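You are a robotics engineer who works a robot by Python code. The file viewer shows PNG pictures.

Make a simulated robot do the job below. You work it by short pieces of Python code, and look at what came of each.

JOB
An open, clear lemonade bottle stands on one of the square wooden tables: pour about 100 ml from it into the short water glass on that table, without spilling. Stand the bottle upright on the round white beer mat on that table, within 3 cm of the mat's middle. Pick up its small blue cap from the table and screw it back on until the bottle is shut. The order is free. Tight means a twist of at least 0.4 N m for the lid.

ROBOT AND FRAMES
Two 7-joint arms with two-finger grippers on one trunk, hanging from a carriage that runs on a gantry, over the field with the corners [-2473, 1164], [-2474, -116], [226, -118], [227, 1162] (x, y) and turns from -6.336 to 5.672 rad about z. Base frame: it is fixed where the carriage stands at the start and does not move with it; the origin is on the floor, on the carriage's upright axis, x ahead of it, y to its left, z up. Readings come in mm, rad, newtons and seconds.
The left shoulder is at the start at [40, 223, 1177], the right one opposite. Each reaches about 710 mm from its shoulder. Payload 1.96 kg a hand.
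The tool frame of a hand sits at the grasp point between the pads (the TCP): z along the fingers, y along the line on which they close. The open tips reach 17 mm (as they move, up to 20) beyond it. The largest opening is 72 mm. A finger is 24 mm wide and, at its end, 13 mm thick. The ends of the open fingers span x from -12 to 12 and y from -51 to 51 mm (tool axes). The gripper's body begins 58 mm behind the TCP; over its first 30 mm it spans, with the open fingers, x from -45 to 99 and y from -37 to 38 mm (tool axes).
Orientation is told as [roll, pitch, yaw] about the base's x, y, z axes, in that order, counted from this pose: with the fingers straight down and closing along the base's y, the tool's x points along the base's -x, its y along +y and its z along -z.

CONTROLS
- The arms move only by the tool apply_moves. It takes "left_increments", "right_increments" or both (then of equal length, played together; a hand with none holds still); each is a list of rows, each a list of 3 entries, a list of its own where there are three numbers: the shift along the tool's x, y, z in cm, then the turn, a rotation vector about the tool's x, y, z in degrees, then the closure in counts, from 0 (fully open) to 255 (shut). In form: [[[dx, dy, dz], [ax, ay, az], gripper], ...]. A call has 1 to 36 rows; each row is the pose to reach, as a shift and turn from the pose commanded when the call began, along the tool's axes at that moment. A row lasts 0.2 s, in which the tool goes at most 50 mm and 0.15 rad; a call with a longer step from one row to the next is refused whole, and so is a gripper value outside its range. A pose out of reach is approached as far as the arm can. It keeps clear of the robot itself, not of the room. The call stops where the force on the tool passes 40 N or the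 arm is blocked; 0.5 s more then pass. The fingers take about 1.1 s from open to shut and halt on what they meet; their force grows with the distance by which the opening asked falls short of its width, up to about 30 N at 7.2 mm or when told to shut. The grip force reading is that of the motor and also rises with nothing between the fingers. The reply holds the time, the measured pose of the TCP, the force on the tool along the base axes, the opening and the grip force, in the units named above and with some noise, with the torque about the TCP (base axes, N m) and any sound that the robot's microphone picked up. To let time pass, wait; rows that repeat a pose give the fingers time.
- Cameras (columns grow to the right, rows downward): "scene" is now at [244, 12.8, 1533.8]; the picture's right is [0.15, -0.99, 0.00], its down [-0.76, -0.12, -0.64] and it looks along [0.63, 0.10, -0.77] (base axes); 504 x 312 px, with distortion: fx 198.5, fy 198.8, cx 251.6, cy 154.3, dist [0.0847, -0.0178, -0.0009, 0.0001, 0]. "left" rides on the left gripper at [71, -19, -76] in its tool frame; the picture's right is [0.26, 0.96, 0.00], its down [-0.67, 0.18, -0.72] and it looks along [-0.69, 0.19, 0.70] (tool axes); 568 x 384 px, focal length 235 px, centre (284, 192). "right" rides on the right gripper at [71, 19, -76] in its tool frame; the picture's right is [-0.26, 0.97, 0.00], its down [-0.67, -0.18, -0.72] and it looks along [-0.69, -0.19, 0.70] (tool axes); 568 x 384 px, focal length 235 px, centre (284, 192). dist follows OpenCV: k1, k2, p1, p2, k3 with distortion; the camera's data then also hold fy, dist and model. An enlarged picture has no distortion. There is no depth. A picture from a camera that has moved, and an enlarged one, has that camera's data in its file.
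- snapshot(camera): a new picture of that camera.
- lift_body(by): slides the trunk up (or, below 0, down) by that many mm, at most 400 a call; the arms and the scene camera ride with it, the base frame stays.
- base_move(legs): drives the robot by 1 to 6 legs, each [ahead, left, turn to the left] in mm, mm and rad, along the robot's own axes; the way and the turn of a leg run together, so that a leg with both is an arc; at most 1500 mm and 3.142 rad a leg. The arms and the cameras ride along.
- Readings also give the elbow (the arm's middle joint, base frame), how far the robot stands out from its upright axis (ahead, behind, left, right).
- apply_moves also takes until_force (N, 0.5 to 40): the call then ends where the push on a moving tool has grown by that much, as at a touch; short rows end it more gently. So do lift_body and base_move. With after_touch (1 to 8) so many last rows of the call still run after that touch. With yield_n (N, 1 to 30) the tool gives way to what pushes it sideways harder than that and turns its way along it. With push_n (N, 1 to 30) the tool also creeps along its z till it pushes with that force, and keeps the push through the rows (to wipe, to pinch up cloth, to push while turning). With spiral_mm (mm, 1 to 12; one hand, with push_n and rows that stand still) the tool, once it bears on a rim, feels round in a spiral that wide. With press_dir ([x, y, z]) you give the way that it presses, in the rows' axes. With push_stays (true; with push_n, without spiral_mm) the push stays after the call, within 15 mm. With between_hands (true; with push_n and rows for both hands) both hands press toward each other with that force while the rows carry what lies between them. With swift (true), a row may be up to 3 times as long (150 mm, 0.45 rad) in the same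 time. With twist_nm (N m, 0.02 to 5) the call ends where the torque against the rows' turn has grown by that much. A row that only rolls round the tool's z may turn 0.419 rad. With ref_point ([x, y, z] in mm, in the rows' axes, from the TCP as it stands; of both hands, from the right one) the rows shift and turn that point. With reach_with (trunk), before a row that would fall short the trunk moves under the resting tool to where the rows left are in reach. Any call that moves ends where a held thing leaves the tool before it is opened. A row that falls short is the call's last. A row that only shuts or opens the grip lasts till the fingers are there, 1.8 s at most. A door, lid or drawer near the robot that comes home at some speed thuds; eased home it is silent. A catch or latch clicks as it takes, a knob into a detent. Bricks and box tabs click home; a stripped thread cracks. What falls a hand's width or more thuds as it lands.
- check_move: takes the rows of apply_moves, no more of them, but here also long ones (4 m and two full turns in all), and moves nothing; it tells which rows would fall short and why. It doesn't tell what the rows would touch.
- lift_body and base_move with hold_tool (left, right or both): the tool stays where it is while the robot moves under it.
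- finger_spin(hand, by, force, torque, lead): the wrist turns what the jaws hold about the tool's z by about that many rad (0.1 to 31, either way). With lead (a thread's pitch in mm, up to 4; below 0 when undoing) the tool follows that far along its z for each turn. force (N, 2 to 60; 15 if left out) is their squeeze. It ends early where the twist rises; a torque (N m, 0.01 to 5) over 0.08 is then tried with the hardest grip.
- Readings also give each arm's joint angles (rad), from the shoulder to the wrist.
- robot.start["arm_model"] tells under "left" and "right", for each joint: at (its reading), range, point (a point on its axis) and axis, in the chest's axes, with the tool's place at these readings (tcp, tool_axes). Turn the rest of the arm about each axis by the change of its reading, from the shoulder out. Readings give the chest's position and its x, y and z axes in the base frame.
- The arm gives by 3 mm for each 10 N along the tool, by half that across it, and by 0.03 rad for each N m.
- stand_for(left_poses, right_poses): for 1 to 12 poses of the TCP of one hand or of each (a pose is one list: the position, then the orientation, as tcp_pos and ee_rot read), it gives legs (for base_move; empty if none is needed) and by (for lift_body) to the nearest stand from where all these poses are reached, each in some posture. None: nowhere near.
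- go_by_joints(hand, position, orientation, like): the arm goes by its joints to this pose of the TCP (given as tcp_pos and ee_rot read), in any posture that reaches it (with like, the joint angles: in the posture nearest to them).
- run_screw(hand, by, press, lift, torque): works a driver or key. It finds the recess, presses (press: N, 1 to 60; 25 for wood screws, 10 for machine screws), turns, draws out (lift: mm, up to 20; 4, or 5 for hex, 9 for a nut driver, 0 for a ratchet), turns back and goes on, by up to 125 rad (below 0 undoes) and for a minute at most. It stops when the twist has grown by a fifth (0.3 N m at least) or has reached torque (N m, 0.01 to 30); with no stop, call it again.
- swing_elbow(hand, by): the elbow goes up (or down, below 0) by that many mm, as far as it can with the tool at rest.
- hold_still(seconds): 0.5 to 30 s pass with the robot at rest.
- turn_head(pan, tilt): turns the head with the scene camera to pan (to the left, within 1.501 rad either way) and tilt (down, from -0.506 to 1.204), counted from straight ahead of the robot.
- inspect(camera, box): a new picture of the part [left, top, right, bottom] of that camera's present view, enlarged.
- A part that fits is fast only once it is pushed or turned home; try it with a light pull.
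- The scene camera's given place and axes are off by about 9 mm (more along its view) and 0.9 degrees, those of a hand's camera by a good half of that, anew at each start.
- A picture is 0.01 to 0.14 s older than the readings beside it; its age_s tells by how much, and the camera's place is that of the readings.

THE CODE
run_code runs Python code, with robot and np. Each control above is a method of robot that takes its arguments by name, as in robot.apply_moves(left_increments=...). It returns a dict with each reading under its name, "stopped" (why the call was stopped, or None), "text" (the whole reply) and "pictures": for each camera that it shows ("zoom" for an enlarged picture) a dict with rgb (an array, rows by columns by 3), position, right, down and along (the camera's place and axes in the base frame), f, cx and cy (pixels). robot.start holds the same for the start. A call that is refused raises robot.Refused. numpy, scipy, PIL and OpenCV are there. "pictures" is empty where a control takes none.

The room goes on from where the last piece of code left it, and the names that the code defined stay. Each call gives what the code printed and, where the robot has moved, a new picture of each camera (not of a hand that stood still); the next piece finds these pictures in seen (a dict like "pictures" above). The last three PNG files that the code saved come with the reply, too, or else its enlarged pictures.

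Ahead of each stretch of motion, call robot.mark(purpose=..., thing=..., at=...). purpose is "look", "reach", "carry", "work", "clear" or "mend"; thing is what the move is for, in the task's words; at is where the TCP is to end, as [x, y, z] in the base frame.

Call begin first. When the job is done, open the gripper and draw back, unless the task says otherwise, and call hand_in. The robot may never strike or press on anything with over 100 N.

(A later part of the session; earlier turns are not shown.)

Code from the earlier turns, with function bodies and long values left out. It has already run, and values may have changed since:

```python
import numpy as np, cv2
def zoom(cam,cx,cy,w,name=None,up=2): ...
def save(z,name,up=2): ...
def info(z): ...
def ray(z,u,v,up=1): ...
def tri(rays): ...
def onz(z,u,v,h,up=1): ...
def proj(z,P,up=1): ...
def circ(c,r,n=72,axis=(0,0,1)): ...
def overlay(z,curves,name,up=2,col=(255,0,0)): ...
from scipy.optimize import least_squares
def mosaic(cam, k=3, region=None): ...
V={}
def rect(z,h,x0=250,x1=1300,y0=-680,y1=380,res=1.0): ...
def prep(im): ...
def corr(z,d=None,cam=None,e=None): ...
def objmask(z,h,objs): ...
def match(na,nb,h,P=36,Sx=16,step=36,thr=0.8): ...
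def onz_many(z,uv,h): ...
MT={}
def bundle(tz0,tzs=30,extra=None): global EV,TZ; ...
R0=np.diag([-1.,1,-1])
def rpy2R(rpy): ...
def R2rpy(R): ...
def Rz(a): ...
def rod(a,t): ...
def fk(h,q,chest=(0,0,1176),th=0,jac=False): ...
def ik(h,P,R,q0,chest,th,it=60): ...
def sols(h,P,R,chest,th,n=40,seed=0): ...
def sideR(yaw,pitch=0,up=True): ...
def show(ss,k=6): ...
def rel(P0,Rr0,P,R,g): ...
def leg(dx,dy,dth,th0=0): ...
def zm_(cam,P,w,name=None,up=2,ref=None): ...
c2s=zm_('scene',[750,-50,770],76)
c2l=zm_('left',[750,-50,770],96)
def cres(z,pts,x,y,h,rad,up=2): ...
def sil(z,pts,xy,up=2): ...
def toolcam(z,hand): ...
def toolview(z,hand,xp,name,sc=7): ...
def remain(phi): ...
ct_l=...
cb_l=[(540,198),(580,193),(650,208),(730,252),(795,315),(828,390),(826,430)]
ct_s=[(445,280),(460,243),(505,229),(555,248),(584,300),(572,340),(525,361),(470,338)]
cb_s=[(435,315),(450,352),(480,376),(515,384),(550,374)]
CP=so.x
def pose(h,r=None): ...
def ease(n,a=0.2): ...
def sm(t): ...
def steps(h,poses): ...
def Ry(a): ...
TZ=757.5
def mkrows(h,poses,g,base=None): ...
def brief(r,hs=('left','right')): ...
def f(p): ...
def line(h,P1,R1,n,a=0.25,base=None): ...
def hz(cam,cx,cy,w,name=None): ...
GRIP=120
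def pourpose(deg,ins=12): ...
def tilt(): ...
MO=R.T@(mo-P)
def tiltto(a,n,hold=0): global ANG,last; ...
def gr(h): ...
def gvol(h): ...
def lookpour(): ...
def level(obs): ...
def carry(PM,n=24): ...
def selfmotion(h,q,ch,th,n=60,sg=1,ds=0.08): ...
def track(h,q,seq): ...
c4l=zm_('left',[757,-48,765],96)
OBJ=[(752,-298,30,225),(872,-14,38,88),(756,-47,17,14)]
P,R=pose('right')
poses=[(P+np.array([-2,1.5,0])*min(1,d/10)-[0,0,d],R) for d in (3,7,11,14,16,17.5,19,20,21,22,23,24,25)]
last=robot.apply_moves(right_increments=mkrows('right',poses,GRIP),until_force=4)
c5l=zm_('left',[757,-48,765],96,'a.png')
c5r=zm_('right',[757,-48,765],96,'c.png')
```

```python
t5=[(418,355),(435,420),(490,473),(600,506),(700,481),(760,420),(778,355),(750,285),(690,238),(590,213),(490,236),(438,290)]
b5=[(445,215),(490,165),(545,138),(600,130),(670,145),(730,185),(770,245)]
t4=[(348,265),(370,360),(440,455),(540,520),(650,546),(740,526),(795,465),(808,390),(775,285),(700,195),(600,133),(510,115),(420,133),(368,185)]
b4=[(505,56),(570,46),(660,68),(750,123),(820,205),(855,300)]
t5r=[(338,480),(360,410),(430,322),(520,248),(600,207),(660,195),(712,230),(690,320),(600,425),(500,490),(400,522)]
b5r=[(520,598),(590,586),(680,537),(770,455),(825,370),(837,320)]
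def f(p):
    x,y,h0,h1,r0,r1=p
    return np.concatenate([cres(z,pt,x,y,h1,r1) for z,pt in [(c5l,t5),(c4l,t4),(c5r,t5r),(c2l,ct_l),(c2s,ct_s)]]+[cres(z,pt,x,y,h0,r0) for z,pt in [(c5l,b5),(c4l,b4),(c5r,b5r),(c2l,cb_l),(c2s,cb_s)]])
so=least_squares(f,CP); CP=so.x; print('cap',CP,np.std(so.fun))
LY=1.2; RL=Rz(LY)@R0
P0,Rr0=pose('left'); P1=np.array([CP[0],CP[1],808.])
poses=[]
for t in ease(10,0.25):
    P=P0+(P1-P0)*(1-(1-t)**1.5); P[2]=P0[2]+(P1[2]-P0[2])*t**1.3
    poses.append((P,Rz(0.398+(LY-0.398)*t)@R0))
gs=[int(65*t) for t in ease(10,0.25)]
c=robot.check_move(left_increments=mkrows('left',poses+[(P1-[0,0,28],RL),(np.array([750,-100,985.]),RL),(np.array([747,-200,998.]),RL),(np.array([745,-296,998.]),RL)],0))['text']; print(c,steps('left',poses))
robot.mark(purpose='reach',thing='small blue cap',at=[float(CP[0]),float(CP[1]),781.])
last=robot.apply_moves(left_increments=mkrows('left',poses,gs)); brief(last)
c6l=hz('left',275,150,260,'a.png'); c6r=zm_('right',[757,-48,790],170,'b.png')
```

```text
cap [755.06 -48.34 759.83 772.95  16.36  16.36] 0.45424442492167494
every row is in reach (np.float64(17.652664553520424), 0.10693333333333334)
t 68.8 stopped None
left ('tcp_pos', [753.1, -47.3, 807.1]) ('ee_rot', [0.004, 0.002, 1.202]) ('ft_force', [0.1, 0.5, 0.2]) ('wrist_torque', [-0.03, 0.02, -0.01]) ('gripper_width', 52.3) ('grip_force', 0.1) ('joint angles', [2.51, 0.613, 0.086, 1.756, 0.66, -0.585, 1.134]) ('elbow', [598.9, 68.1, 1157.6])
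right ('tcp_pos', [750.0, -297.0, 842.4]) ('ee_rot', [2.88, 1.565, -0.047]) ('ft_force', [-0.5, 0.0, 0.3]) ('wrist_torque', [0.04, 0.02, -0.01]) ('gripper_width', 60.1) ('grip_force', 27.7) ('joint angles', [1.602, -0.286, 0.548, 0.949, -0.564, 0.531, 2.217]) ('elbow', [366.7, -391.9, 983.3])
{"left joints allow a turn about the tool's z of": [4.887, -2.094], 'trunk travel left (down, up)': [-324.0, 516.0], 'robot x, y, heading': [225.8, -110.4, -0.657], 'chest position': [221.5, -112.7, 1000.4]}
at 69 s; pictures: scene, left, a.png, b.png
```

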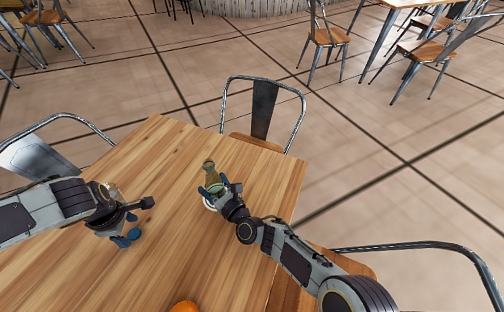

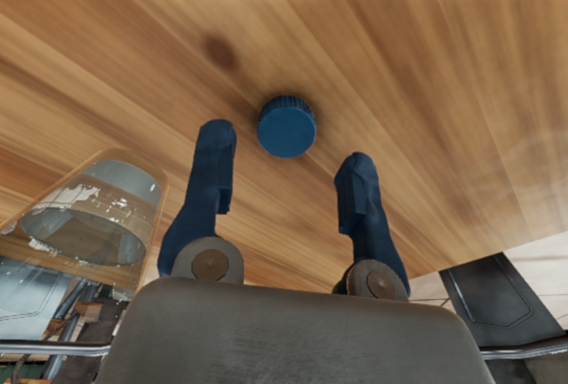

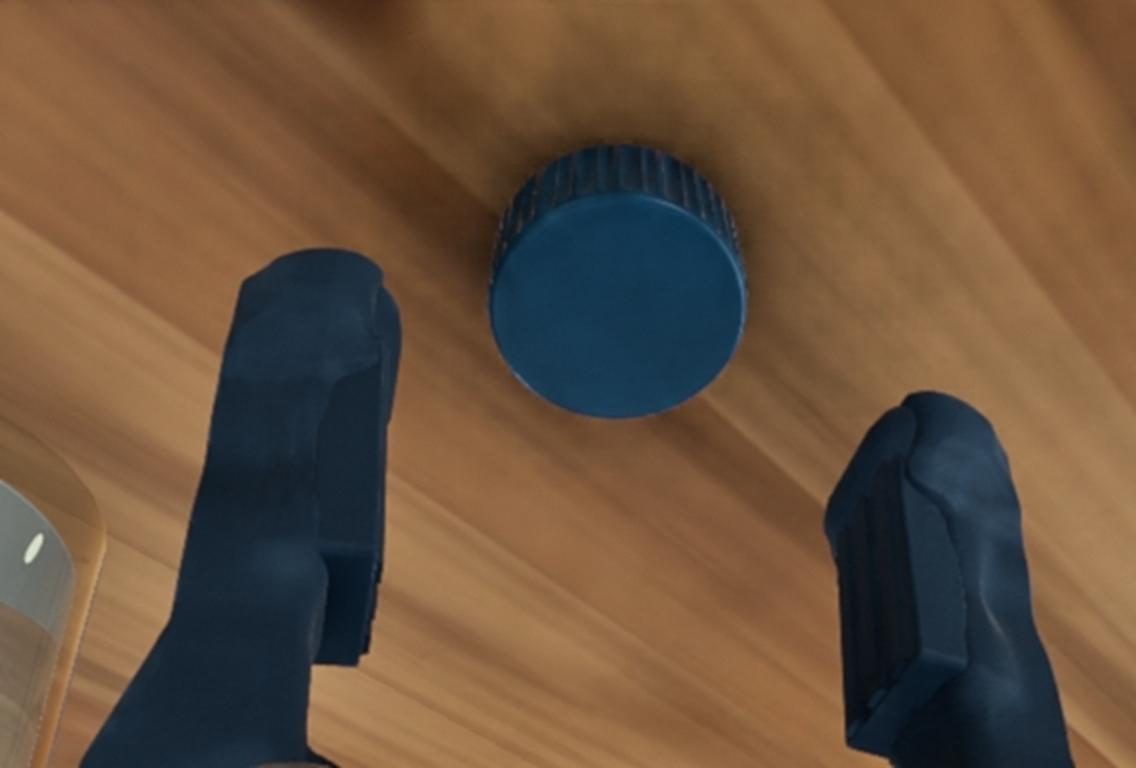

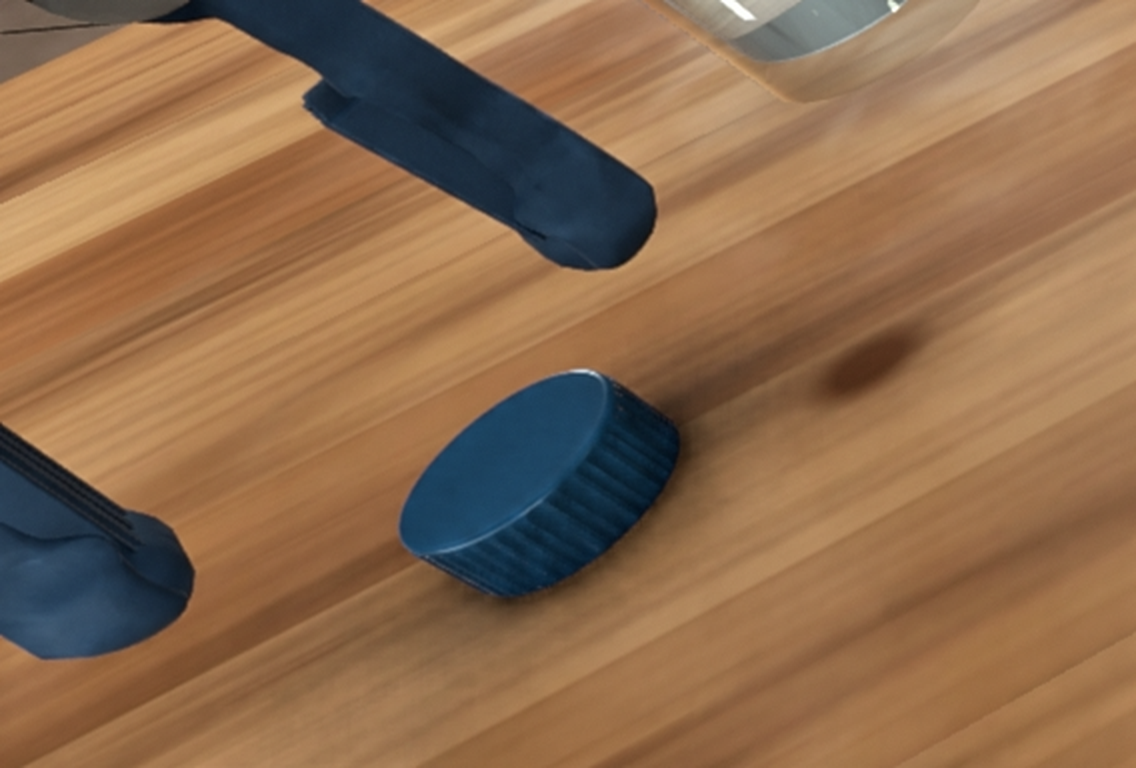

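```python
t6=[(489,305),(505,360),(550,402),(615,419),(680,404),(728,365),(747,305),(728,250),(680,208),(615,193),(555,208),(508,250)]
b6=[(520,190),(560,158),(618,143),(675,157),(715,190)]
P,R=pose('left')
so=least_squares(lambda p:np.concatenate([cres(c6l,t6,p[0],p[1],p[2],16.36),cres(c6l,b6,p[0],p[1],p[3],16.36)]),[755,-48,773,760]); print(so.x,np.std(so.fun), R.T@(so.x[:3]-P))
so2=least_squares(lambda p:np.concatenate([cres(c6l,t6,p[0],p[1],773,p[2]),cres(c6l,b6,p[0],p[1],760,p[2])]),[755,-48,16]); print(so2.x)
zc=toolcam(c6l,'left')
print('nominal cam in tool',R.T@(c6l['position']-P),R.T@c6l['along'],R.T@c6l['right'])
obs=np.array([(378,547),(358,665),(918,651),(847,745)])
def f(p):
    w,g,z0,dy=p; return (proj(zc,np.array([[w,-g+dy,z0],[-w,-g+dy,z0],[w,g+dy,z0],[-w,g+dy,z0]]),2)-obs).ravel()
s3=least_squares(f,[9,22,-19,0]); print(s3.x,s3.fun)
w,g,z0,dy=s3.x
pads=P+np.array([[w,-g,z0],[-w,-g,z0],[w,g,z0],[-w,g,z0]])@R.T
ax=[P+np.array([[0,sg*yy,zz] for zz in np.arange(-20,19.5,1.)])@R.T for sg in(-1,1) for yy in (26,39)]
c6s=zm_('scene',[755,-48,790],76)
overlay(corr(c6s),[pads,*ax,circ([*CP[:2],773],16.36,40)],'a.png'); overlay(corr(c6r),[pads,*ax,circ([*CP[:2],773],16.36,40)],'b.png'); toolview(c6l,'left',9,'c.png')
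```

```text
[755.6  -46.82 771.35 757.8 ] 0.08314708825339769 [-1.42 -2.3  35.73]
[755.52 -47.9   16.15]
nominal cam in tool [ 69.79 -20.61 -75.44] [-0.69  0.19  0.7 ] [ 0.26  0.96 -0.  ]
[  7.7   24.03 -20.65   0.51] [-0.85  1.66  0.68 -0.48  1.31 -1.2  -1.16 -0.19]
at 69 s; pictures: a.png, b.png, c.png
```

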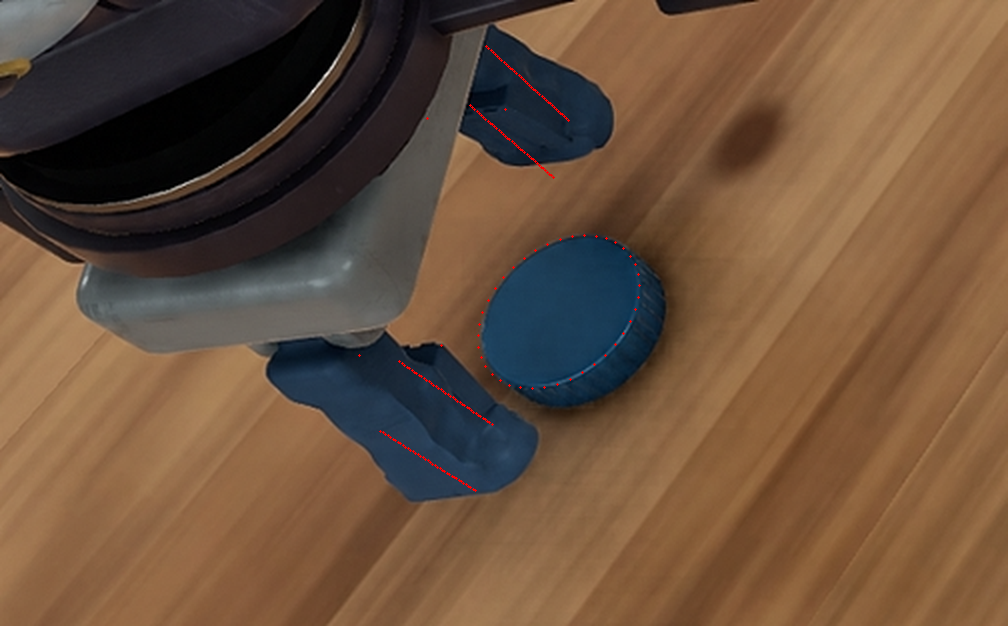

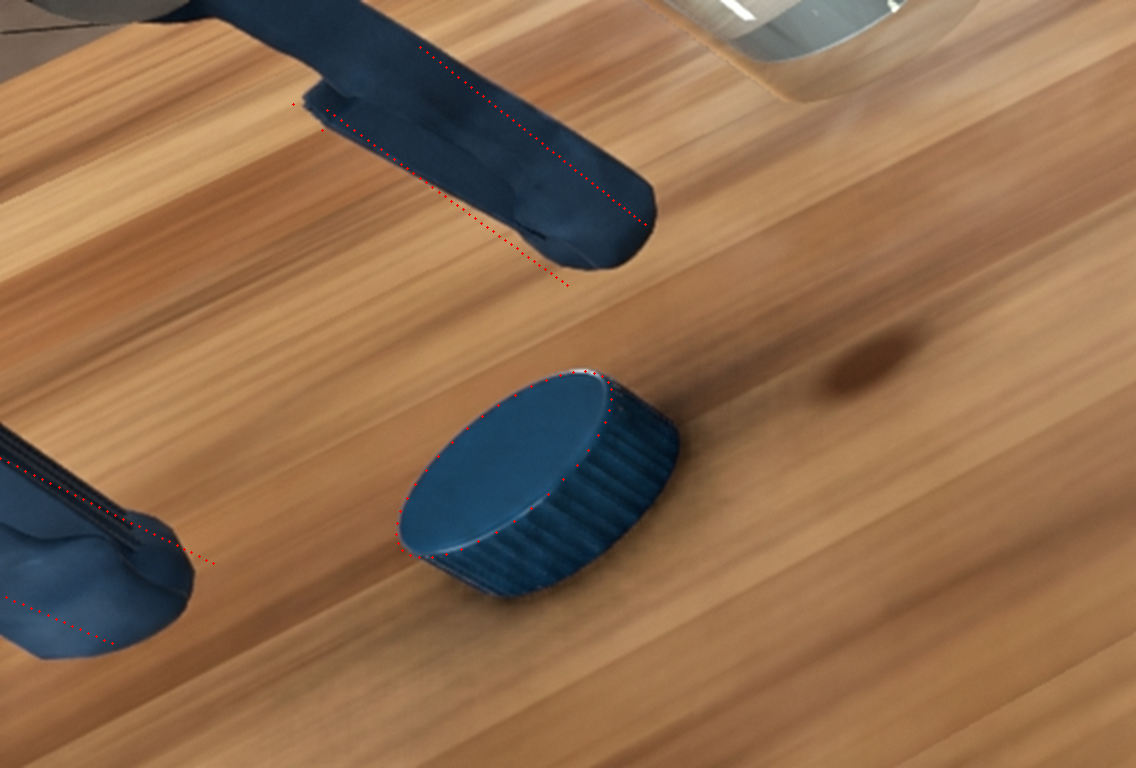

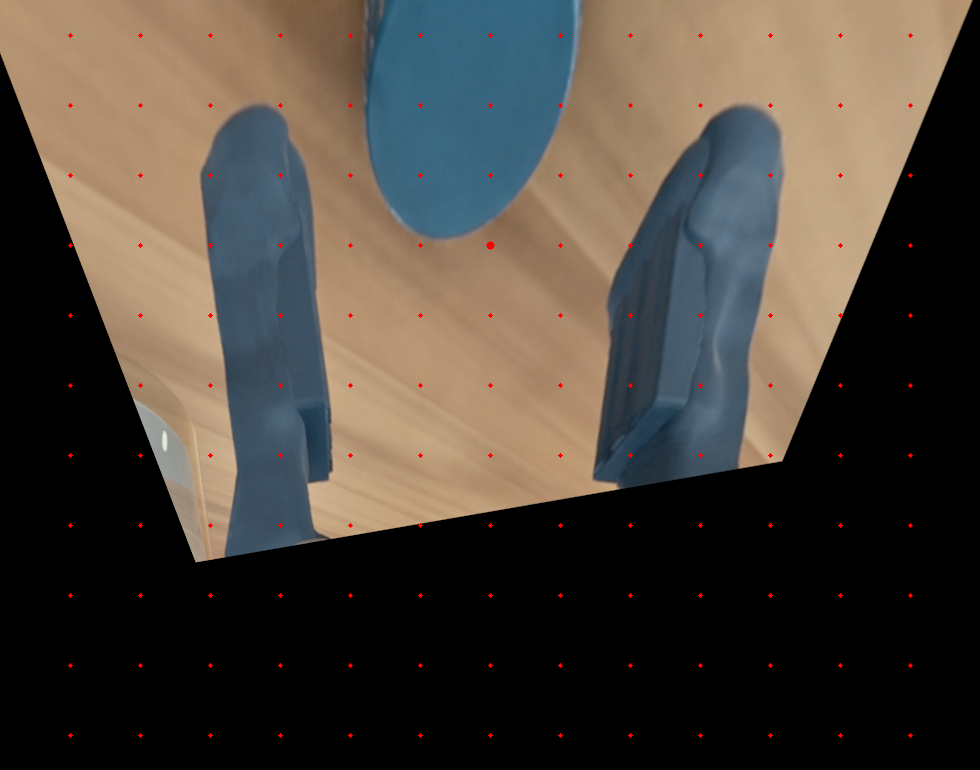

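```python
P,R=pose('left'); T=np.array([755.2,-48.0,779.8])
poses=[(np.array([*(P[:2]+(T[:2]-P[:2])*min(1,t*2)),P[2]+(T[2]-P[2])*t]),RL) for t in (0.17,0.35,0.53,0.7,0.83,0.92,0.97,1)]
last=robot.apply_moves(left_increments=mkrows('left',poses,[70,75,80,85,90,90,90,90]),until_force=4); brief(last,['left'])
c7l=hz('left',275,170,260,'a.png'); c7r=zm_('right',[757,-48,775],150,'b.png'); c7s=zm_('scene',[755,-48,775],76,'c.png')
```

```text
t 70.8 stopped None
left ('tcp_pos', [757.2, -49.3, 780.1]) ('ee_rot', [0.001, 0.002, 1.201]) ('ft_force', [-0.3, 0.2, -0.7]) ('wrist_torque', [0.0, -0.01, 0.03]) ('gripper_width', 47.7) ('grip_force', 0.1) ('joint angles', [2.421, 0.625, 0.099, 1.735, 0.62, -0.527, 1.143]) ('elbow', [606.8, 61.5, 1140.8])
{"left joints allow a turn about the tool's z of": [4.887, -2.094], 'trunk travel left (down, up)': [-324.0, 516.0], 'robot x, y, heading': [225.8, -110.4, -0.657], 'chest position': [221.6, -112.7, 1000.4]}
at 71 s; pictures: scene, right, left, a.png, b.png, c.png
```

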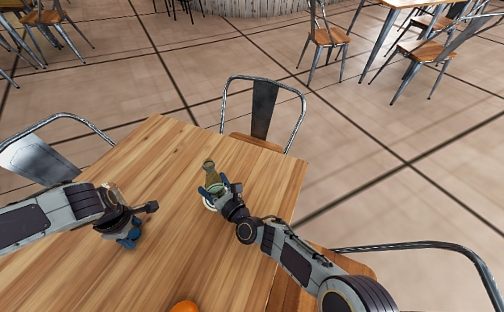

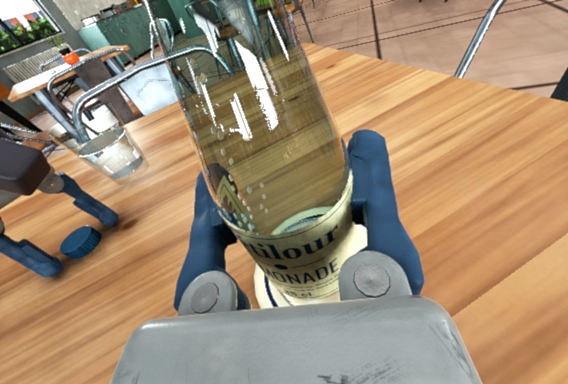

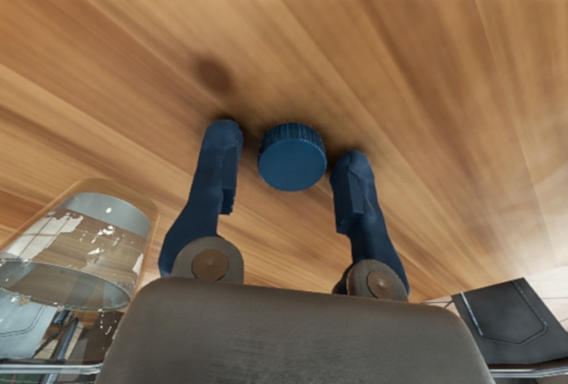

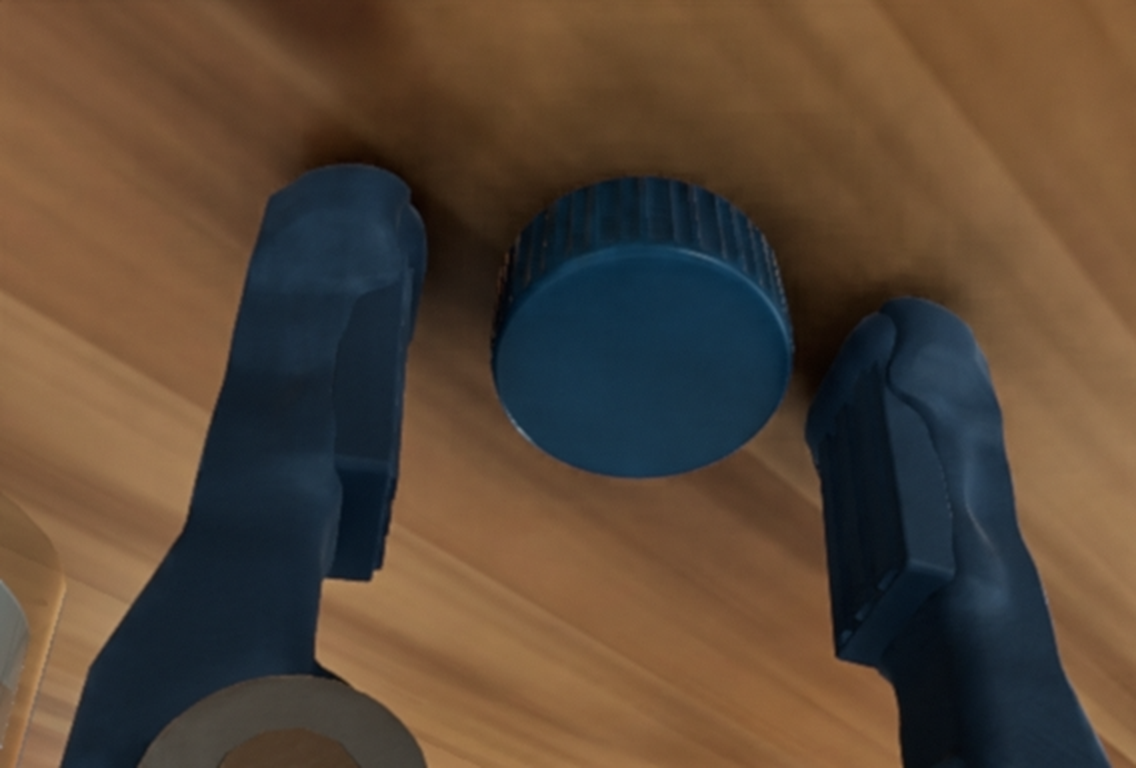

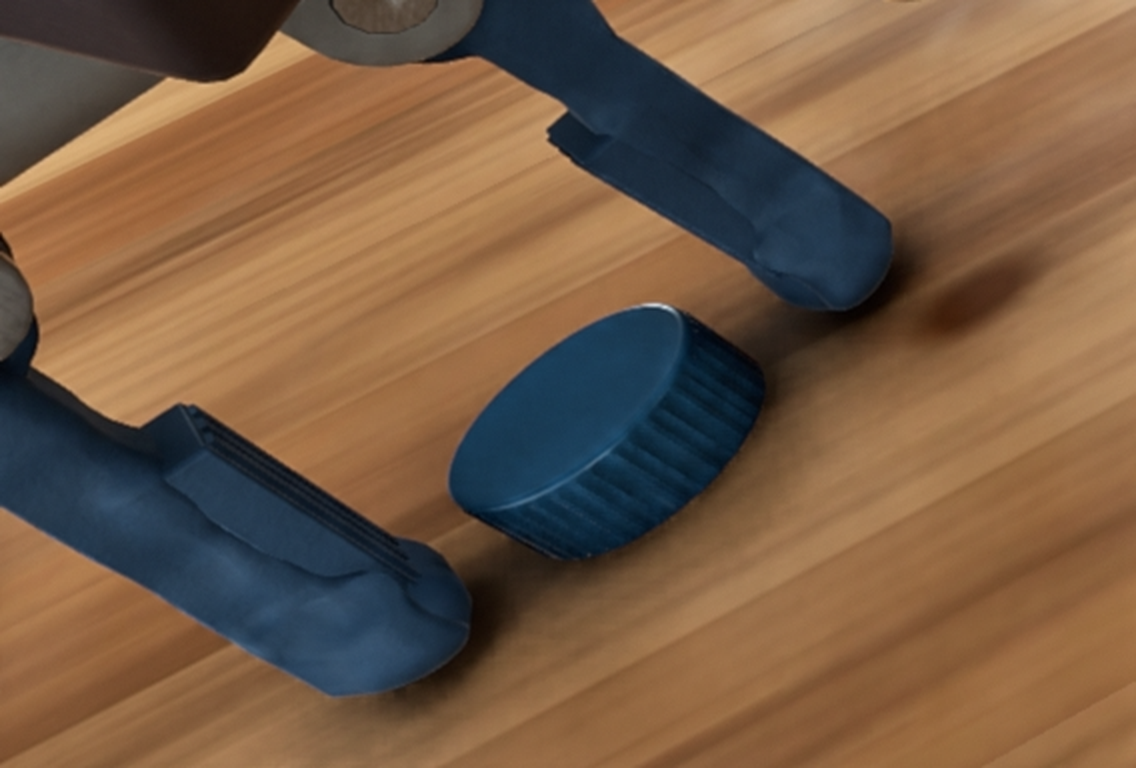

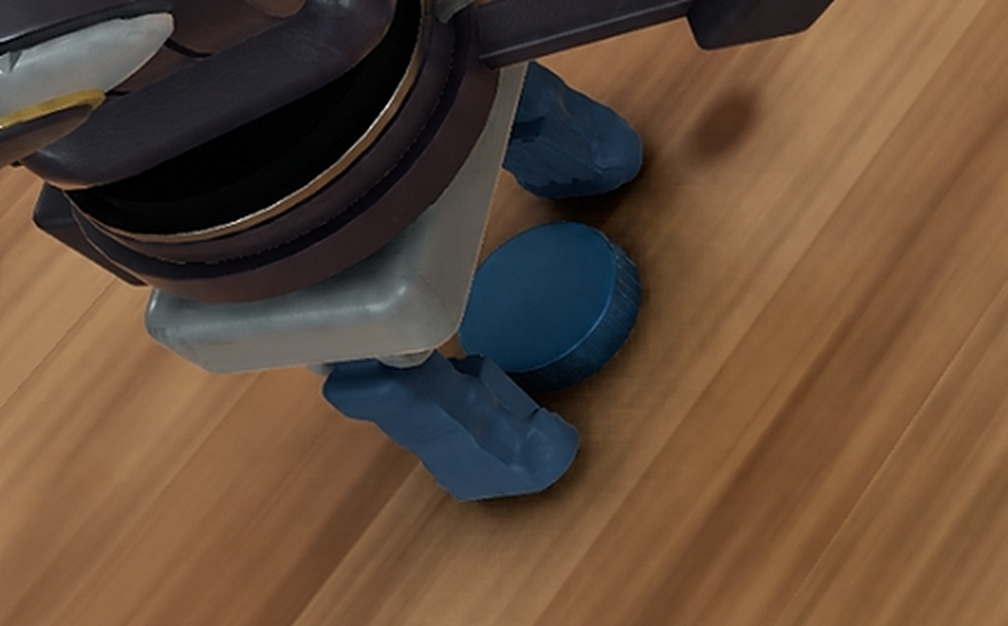

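```python
rows=[[[-0.03,dy,dz],[0,0,0],g] for dy,dz,g in [(0.1,0.04,105),(0.16,0.07,122),(0.16,0.07,138),(0.16,0.07,155),(0.16,0.07,175)]]
last=robot.apply_moves(left_increments=rows); brief(last,['left'])
c8l=hz('left',280,170,220,'a.png'); c8r=zm_('right',[757,-48,775],150,'b.png'); n8s=zm_('scene',[746,-297,930],76,'c.png')
```

```text
t 72.2 stopped None
left ('tcp_pos', [754.9, -46.7, 780.3]) ('ee_rot', [0.001, 0.002, 1.201]) ('ft_force', [0.1, 0.2, 0.0]) ('wrist_torque', [-0.02, -0.04, 0.02]) ('gripper_width', 31.9) ('grip_force', 27.1) ('joint angles', [2.426, 0.628, 0.096, 1.744, 0.62, -0.524, 1.143]) ('elbow', [608.5, 64.9, 1145.3])
{"left joints allow a turn about the tool's z of": [4.887, -2.094], 'trunk travel left (down, up)': [-324.0, 516.0], 'robot x, y, heading': [225.8, -110.4, -0.657], 'chest position': [221.6, -112.7, 1000.4]}
at 72 s; pictures: scene, left, a.png, b.png, c.png
```

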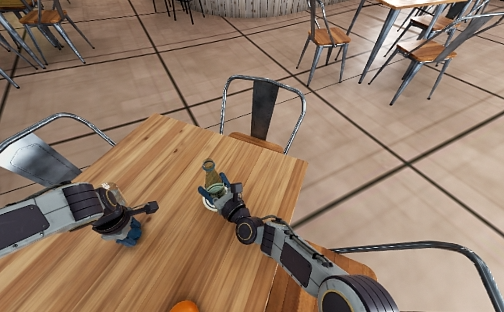

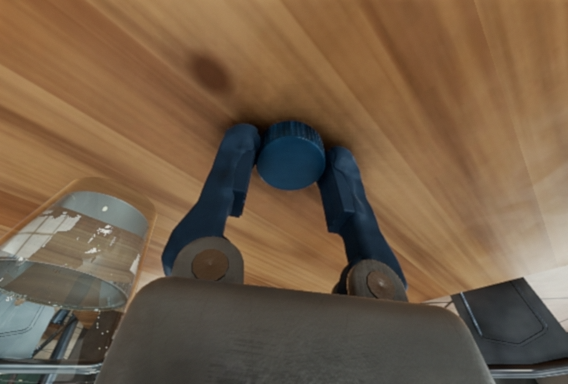

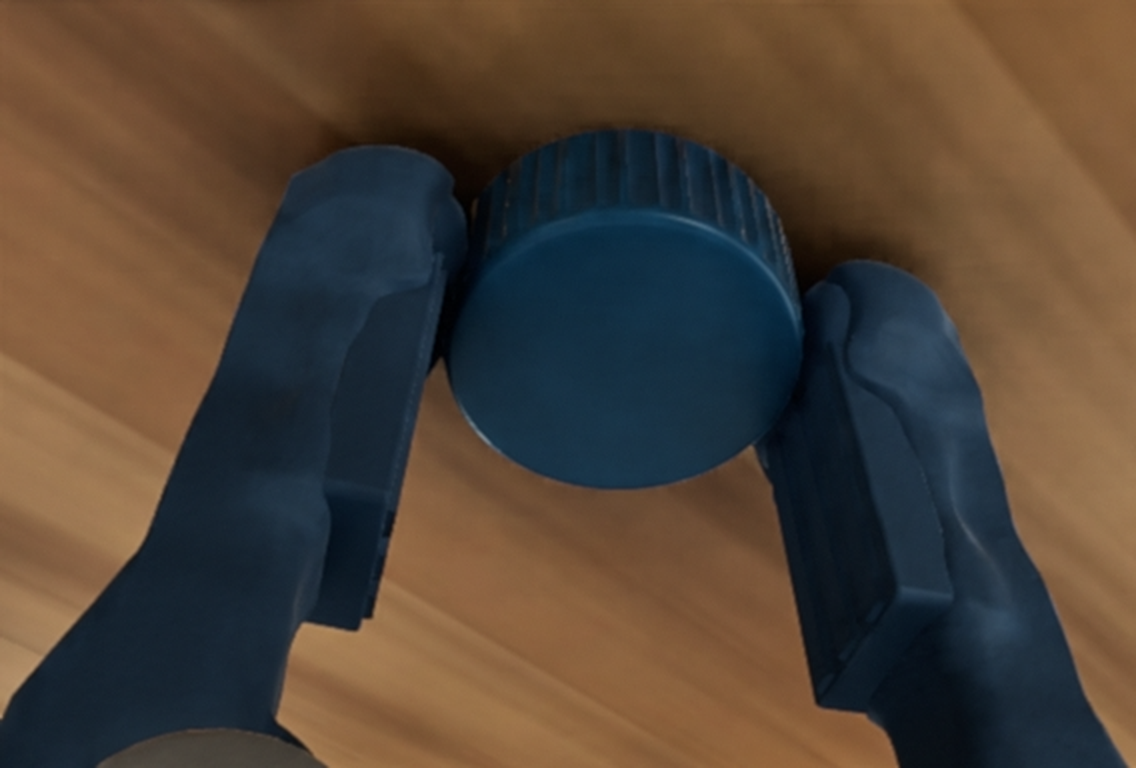

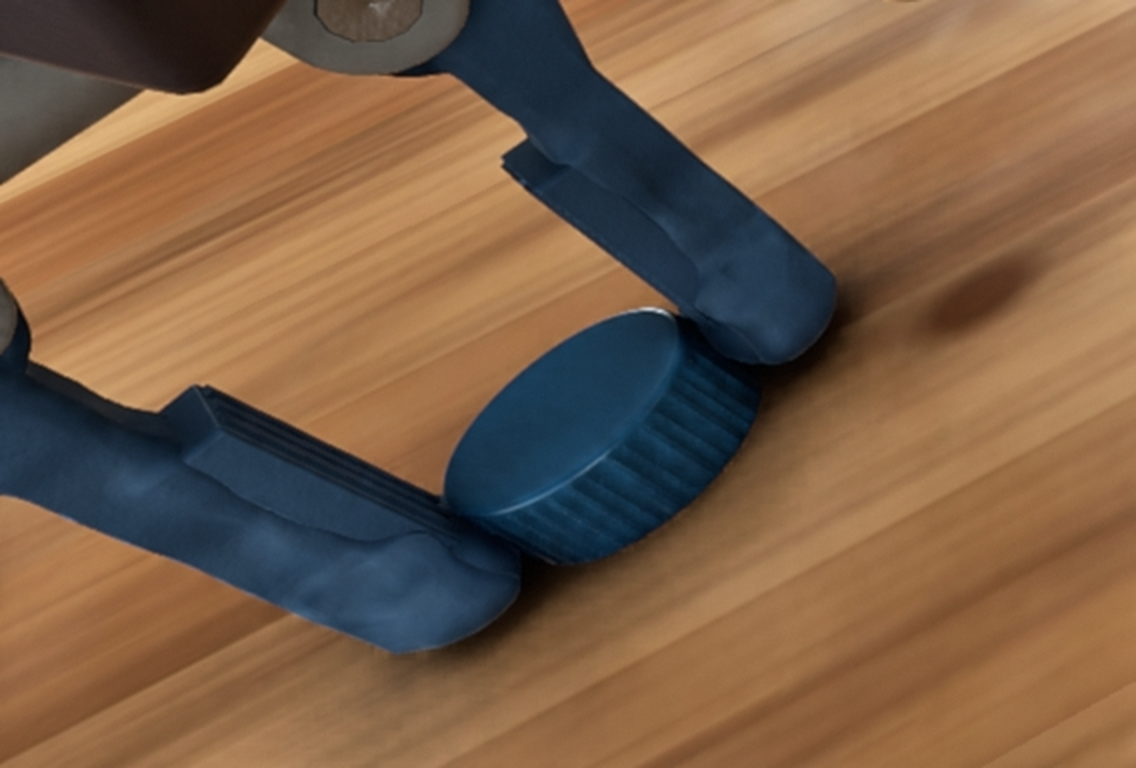

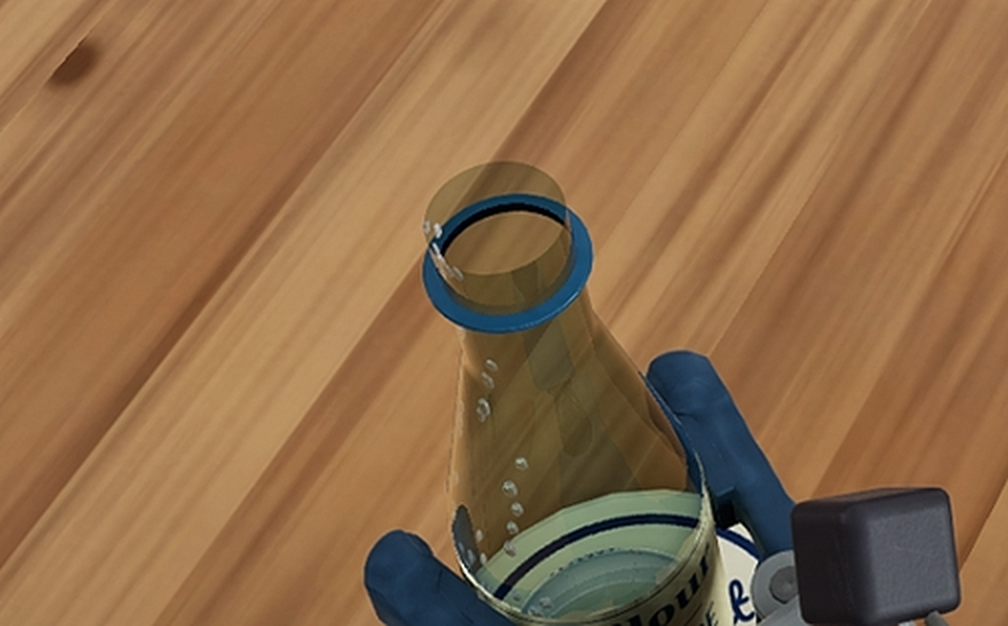

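```python
m8=[(422,220),(435,188),(465,167),(502,160),(540,170),(563,195),(560,240),(530,265),(485,275)]
P,R=pose('right'); print('model',P+R@MO)
so=least_squares(lambda p:cres(n8s,m8,p[0],p[1],960.4,p[2]),[745,-296,13.3]); print(so.x,np.std(so.fun))
NK=np.array([so.x[0],so.x[1],960.4]); assert np.linalg.norm(NK-(P+R@MO))<5
P0,Rr0=pose('left'); P1=NK+[0,0,32.5]
ctrl=np.array([P0,P0+[0,0,150],[750,-120,1008],P1])
u=np.linspace(0,1,400)[:,None]; cv_=(1-u)**3*ctrl[0]+3*u*(1-u)**2*ctrl[1]+3*u*u*(1-u)*ctrl[2]+u**3*ctrl[3]
L=np.r_[0,np.cumsum(np.linalg.norm(np.diff(cv_,axis=0),axis=1))]
poses=[(np.array([np.interp(t*L[-1],L,cv_[:,i]) for i in range(3)]),RL) for t in ease(18,0.3)]
print(np.array([p for p,_ in poses]).round().tolist())
rows=mkrows('left',poses,180); c=robot.check_move(left_increments=rows)['text']; print(c); assert 'every row' in c
robot.mark(purpose='carry',thing='small blue cap onto the lemonade bottle',at=[float(NK[0]),float(NK[1]),973.])
last=robot.apply_moves(left_increments=rows); brief(last)
c9l=hz('left',280,140,220,'a.png'); n9s=zm_('scene',[746,-297,960],76,'b.png')
```

```text
model [ 744.95 -295.91  960.39]
[ 746.17 -296.14   13.92] 0.2757211757861396
[[755.0, -47.0, 783.0], [755.0, -47.0, 792.0], [755.0, -47.0, 806.0], [755.0, -49.0, 825.0], [755.0, -53.0, 851.0], [754.0, -61.0, 880.0], [753.0, -73.0, 908.0], [753.0, -90.0, 933.0], [752.0, -112.0, 954.0], [751.0, -138.0, 971.0], [750.0, -166.0, 982.0], [749.0, -196.0, 990.0], [748.0, -225.0, 994.0], [747.0, -251.0, 995.0], [747.0, -271.0, 994.0], [746.0, -285.0, 994.0], [746.0, -293.0, 993.0], [746.0, -296.0, 993.0]]
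every row is in reach
t 76.3 stopped None
left ('tcp_pos', [744.2, -296.4, 992.9]) ('ee_rot', [-0.001, -0.007, 1.199]) ('ft_force', [0.0, 0.1, -0.1]) ('wrist_torque', [0.02, -0.03, 0.01]) ('gripper_width', 31.9) ('grip_force', 26.5) ('joint angles', [2.196, -0.162, 0.084, 0.588, 0.604, -1.609, 1.429]) ('elbow', [540.0, -131.0, 1128.4])
right ('tcp_pos', [750.4, -296.9, 842.4]) ('ee_rot', [2.83, 1.563, -0.096]) ('ft_force', [-0.1, 0.6, 0.0]) ('wrist_torque', [0.05, -0.03, -0.05]) ('gripper_width', 60.1) ('grip_force', 27.9) ('joint angles', [1.602, -0.288, 0.548, 0.948, -0.564, 0.531, 2.217]) ('elbow', [364.1, -393.3, 984.2])
{"left joints allow a turn about the tool's z of": [5.76, -1.745], 'trunk travel left (down, up)': [-324.0, 516.0], 'robot x, y, heading': [225.8, -110.4, -0.657], 'chest position': [221.7, -112.7, 1000.4]}
at 76 s; pictures: scene, right, left, a.png, b.png
```

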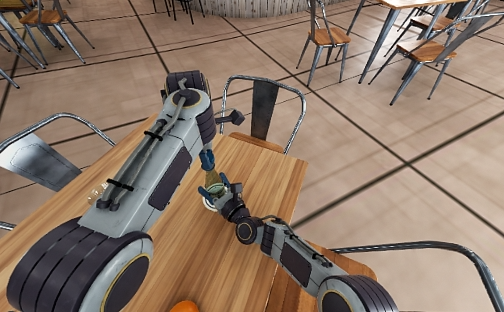

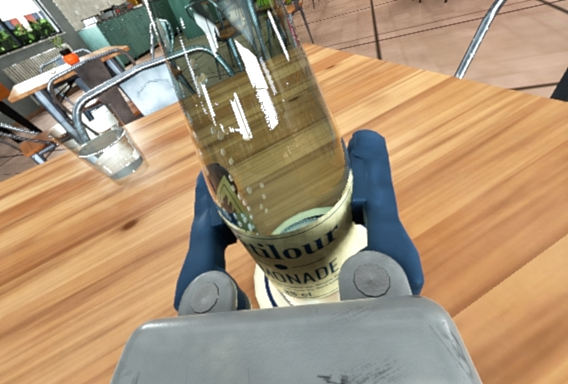

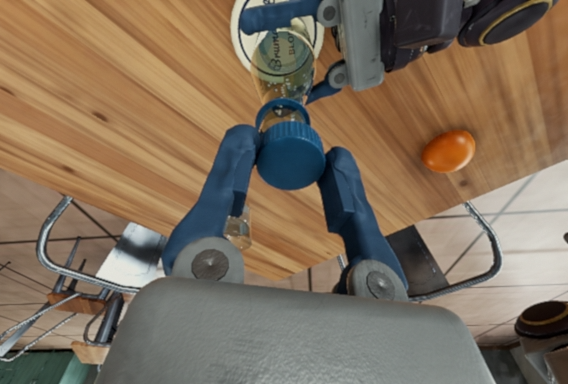

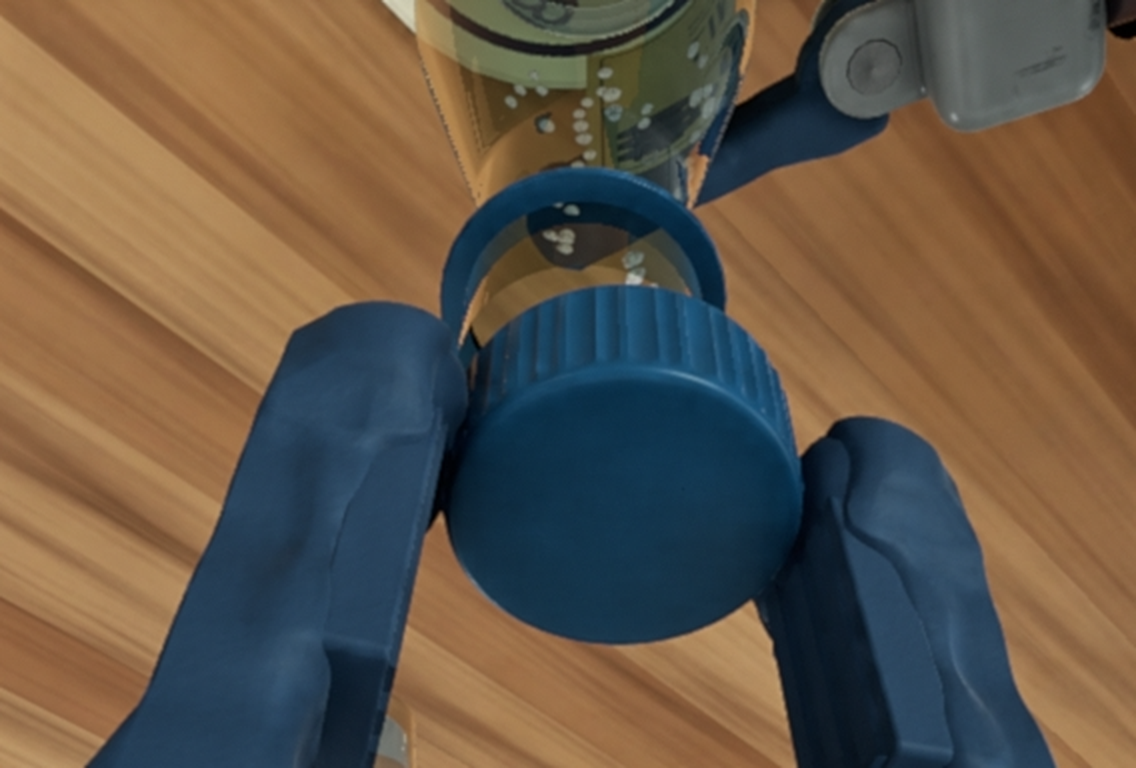

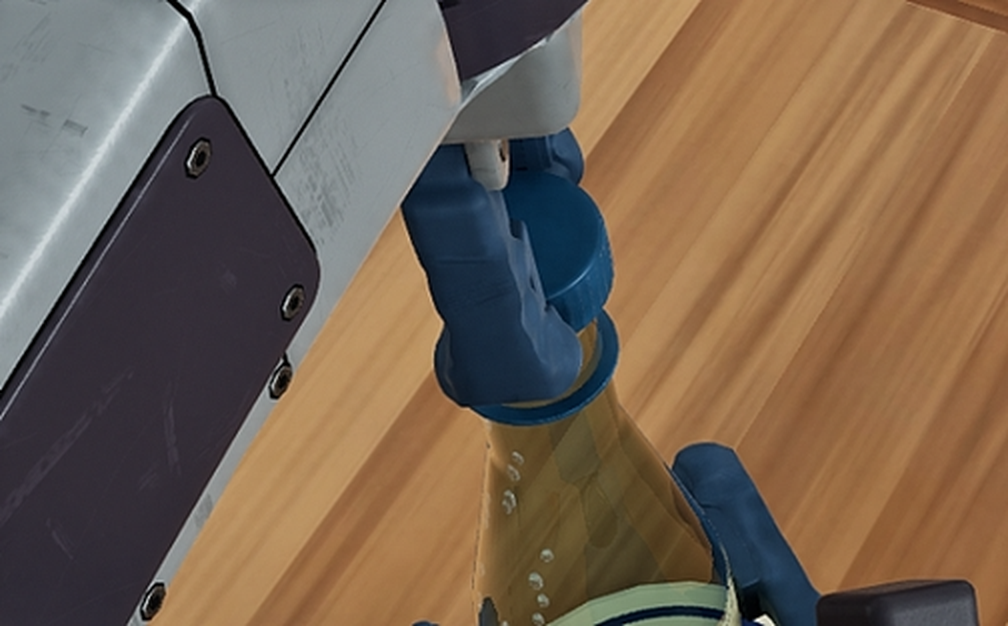

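```python
t9=[(446,500),(462,565),(520,620),(620,644),(710,626),(775,578),(803,505),(780,435),(720,387),(635,366),(545,383),(480,428)]
b9=[(495,335),(550,298),(625,285),(700,299),(755,338)]
r9=[(441,300),(455,245),(500,192),(582,167),(650,181),(700,222),(725,290)]
m9=[(475,320),(505,285),(545,268),(600,260),(650,270)]
ts=[(545,173),(580,188),(603,222),(600,262),(575,287),(550,296)]
bs=[(613,275),(602,308),(580,331)]
rs=[(485,416),(520,426),(565,418),(603,388),(619,350),(610,320)]
r8=[(423,275),(435,307),(465,329),(500,334),(545,322),(580,292),(593,250),(578,214),(540,196),(500,195),(455,214)]
def fit1(z,pts,rad,h0):
    so=least_squares(lambda p:cres(z,pts,p[0],p[1],p[2],rad),[745,-296,h0]); return so.x,round(np.std(so.fun),2)
def fit2(z,pts,h):
    so=least_squares(lambda p:cres(z,pts,p[0],p[1],h,p[2]),[745,-296,15]); return so.x,round(np.std(so.fun),2)
print('cap top L',fit1(c9l,t9,16.3,985),'ring L',fit1(c9l,r9,16.5,945),'ring S',fit1(n8s,r8,16.5,945))
def fitj(obs,h0):
    so=least_squares(lambda p:np.concatenate([cres(z,pt,*p) for z,pt in obs]),[745,-296,h0,16]); return so.x,round(np.std(so.fun),2)
print('cap top',fitj([(c9l,t9),(n9s,ts)],985)); print('cap bot',fitj([(c9l,b9),(n9s,bs)],972)); print('ring',fitj([(c9l,r9),(n9s,rs)],945),fitj([(c9l,r9),(n8s,r8)],945)); print('mouth',fitj([(c9l,m9),(n8s,m8)],960))
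P,R=pose('left'); print(P+R@[0,0,7.3],P+R@[0,0,20.3])
```

```text
cap top L (array([ 741.52, -296.73,  984.5 ]), np.float64(0.05)) ring L (array([ 745.63, -294.67,  942.87]), np.float64(0.1)) ring S (array([ 740.52, -295.66,  953.03]), np.float64(0.22))
cap top (array([ 741.41, -298.24,  986.27,   15.95]), np.float64(0.27))
cap bot (array([ 741.62, -298.17,  973.02,   15.82]), np.float64(0.13))
ring (array([ 745.44, -296.37,  945.89,   16.14]), np.float64(0.14)) (array([ 745.34, -296.29,  946.8 ,   16.6 ]), np.float64(0.3))
mouth (array([ 745.2 , -296.18,  961.44,   13.96]), np.float64(0.35))
[ 744.23 -296.36  985.6 ] [ 744.27 -296.27  972.6 ]
at 76 s; pictures: none, as the robot has not moved
```

```python
P,R=pose('left')
cams=[robot.snapshot(camera='left')['pictures']['left'] for _ in range(4)]
print([R.T@(c['position']-P) for c in cams], R.T@(c9l['position']-P))
def toolfit(z,pts,zt):
    zc=toolcam(z,'left')
    so=least_squares(lambda p:np.array([np.linalg.norm(onz(zc,u,v,zt,2)[:2]-p[:2])-p[2] for u,v in pts]),[0,0,16]); return so.x
for zt in (6.3,7.3,8.3,9.3): print(zt,toolfit(c9l,t9,zt))
for zt in (45,46,47,48,49): print('ring',zt,toolfit(c9l,r9,zt))
ax=[P+np.array([[xx,yy,zz] for zz in np.arange(-20,19.5,1.)])@R.T for xx in (-12,0,12) for yy in (22,-22)]
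overlay(corr(n9s),[*ax,circ(P+R@[0,0,7.3],16.2,40),circ([745.35,-296.3,946.3],16.4,40)],'a.png',3)
```

```text
[array([ 71.67, -17.81, -74.59]), array([ 71.67, -17.81, -74.59]), array([ 71.67, -17.81, -74.59]), array([ 71.67, -17.81, -74.59])] [ 71.67 -17.81 -74.59]
6.3 [ 1.23  0.75 16.12]
7.3 [ 0.44  1.01 16.31]
8.3 [-0.35  1.26 16.49]
9.3 [-1.14  1.52 16.68]
ring 45 [-0.48 -2.72 16.03]
ring 46 [-1.04 -2.58 16.16]
ring 47 [-1.6  -2.43 16.29]
ring 48 [-2.16 -2.28 16.42]
ring 49 [-2.71 -2.13 16.55]
at 76 s; pictures: a.png
```

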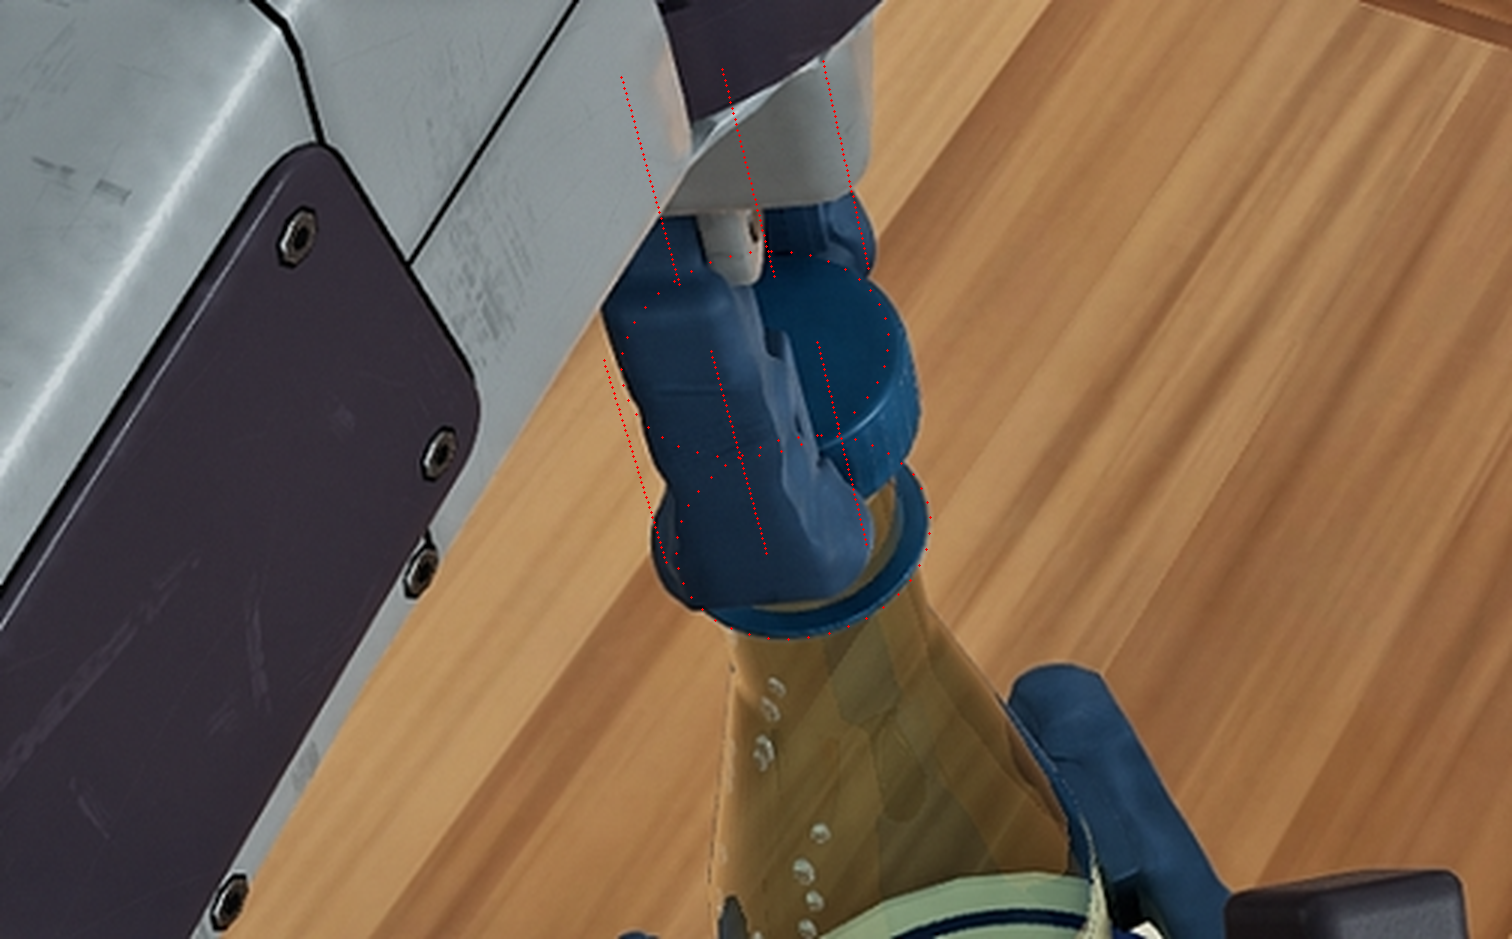

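```python
P,R=pose('left'); w=np.degrees(R.T@np.array([0.001,0.007,0]))
rows=[[[-0.25*a,-0.31*a,0.95*b],[float(x*a) for x in w],180] for a,b in [(0.3,0.15),(0.7,0.45),(1,0.8),(1,1)]]
last=robot.apply_moves(left_increments=rows); brief(last,['left'])
cAl=hz('left',280,140,150,'a.png'); nAs=zm_('scene',[746,-297,960],76,'b.png')
```

```text
t 77.3 stopped None
left ('tcp_pos', [748.3, -295.1, 983.5]) ('ee_rot', [-0.001, -0.004, 1.2]) ('ft_force', [0.4, -0.4, -0.2]) ('wrist_torque', [0.0, 0.0, 0.0]) ('gripper_width', 31.9) ('grip_force', 26.6) ('joint angles', [2.183, -0.154, 0.094, 0.6, 0.613, -1.58, 1.421]) ('elbow', [542.9, -131.1, 1121.6])
{"left joints allow a turn about the tool's z of": [5.76, -1.745], 'trunk travel left (down, up)': [-324.0, 516.0], 'robot x, y, heading': [225.8, -110.4, -0.657], 'chest position': [221.6, -112.6, 1000.4]}
at 77 s; pictures: scene, left, a.png, b.png
```

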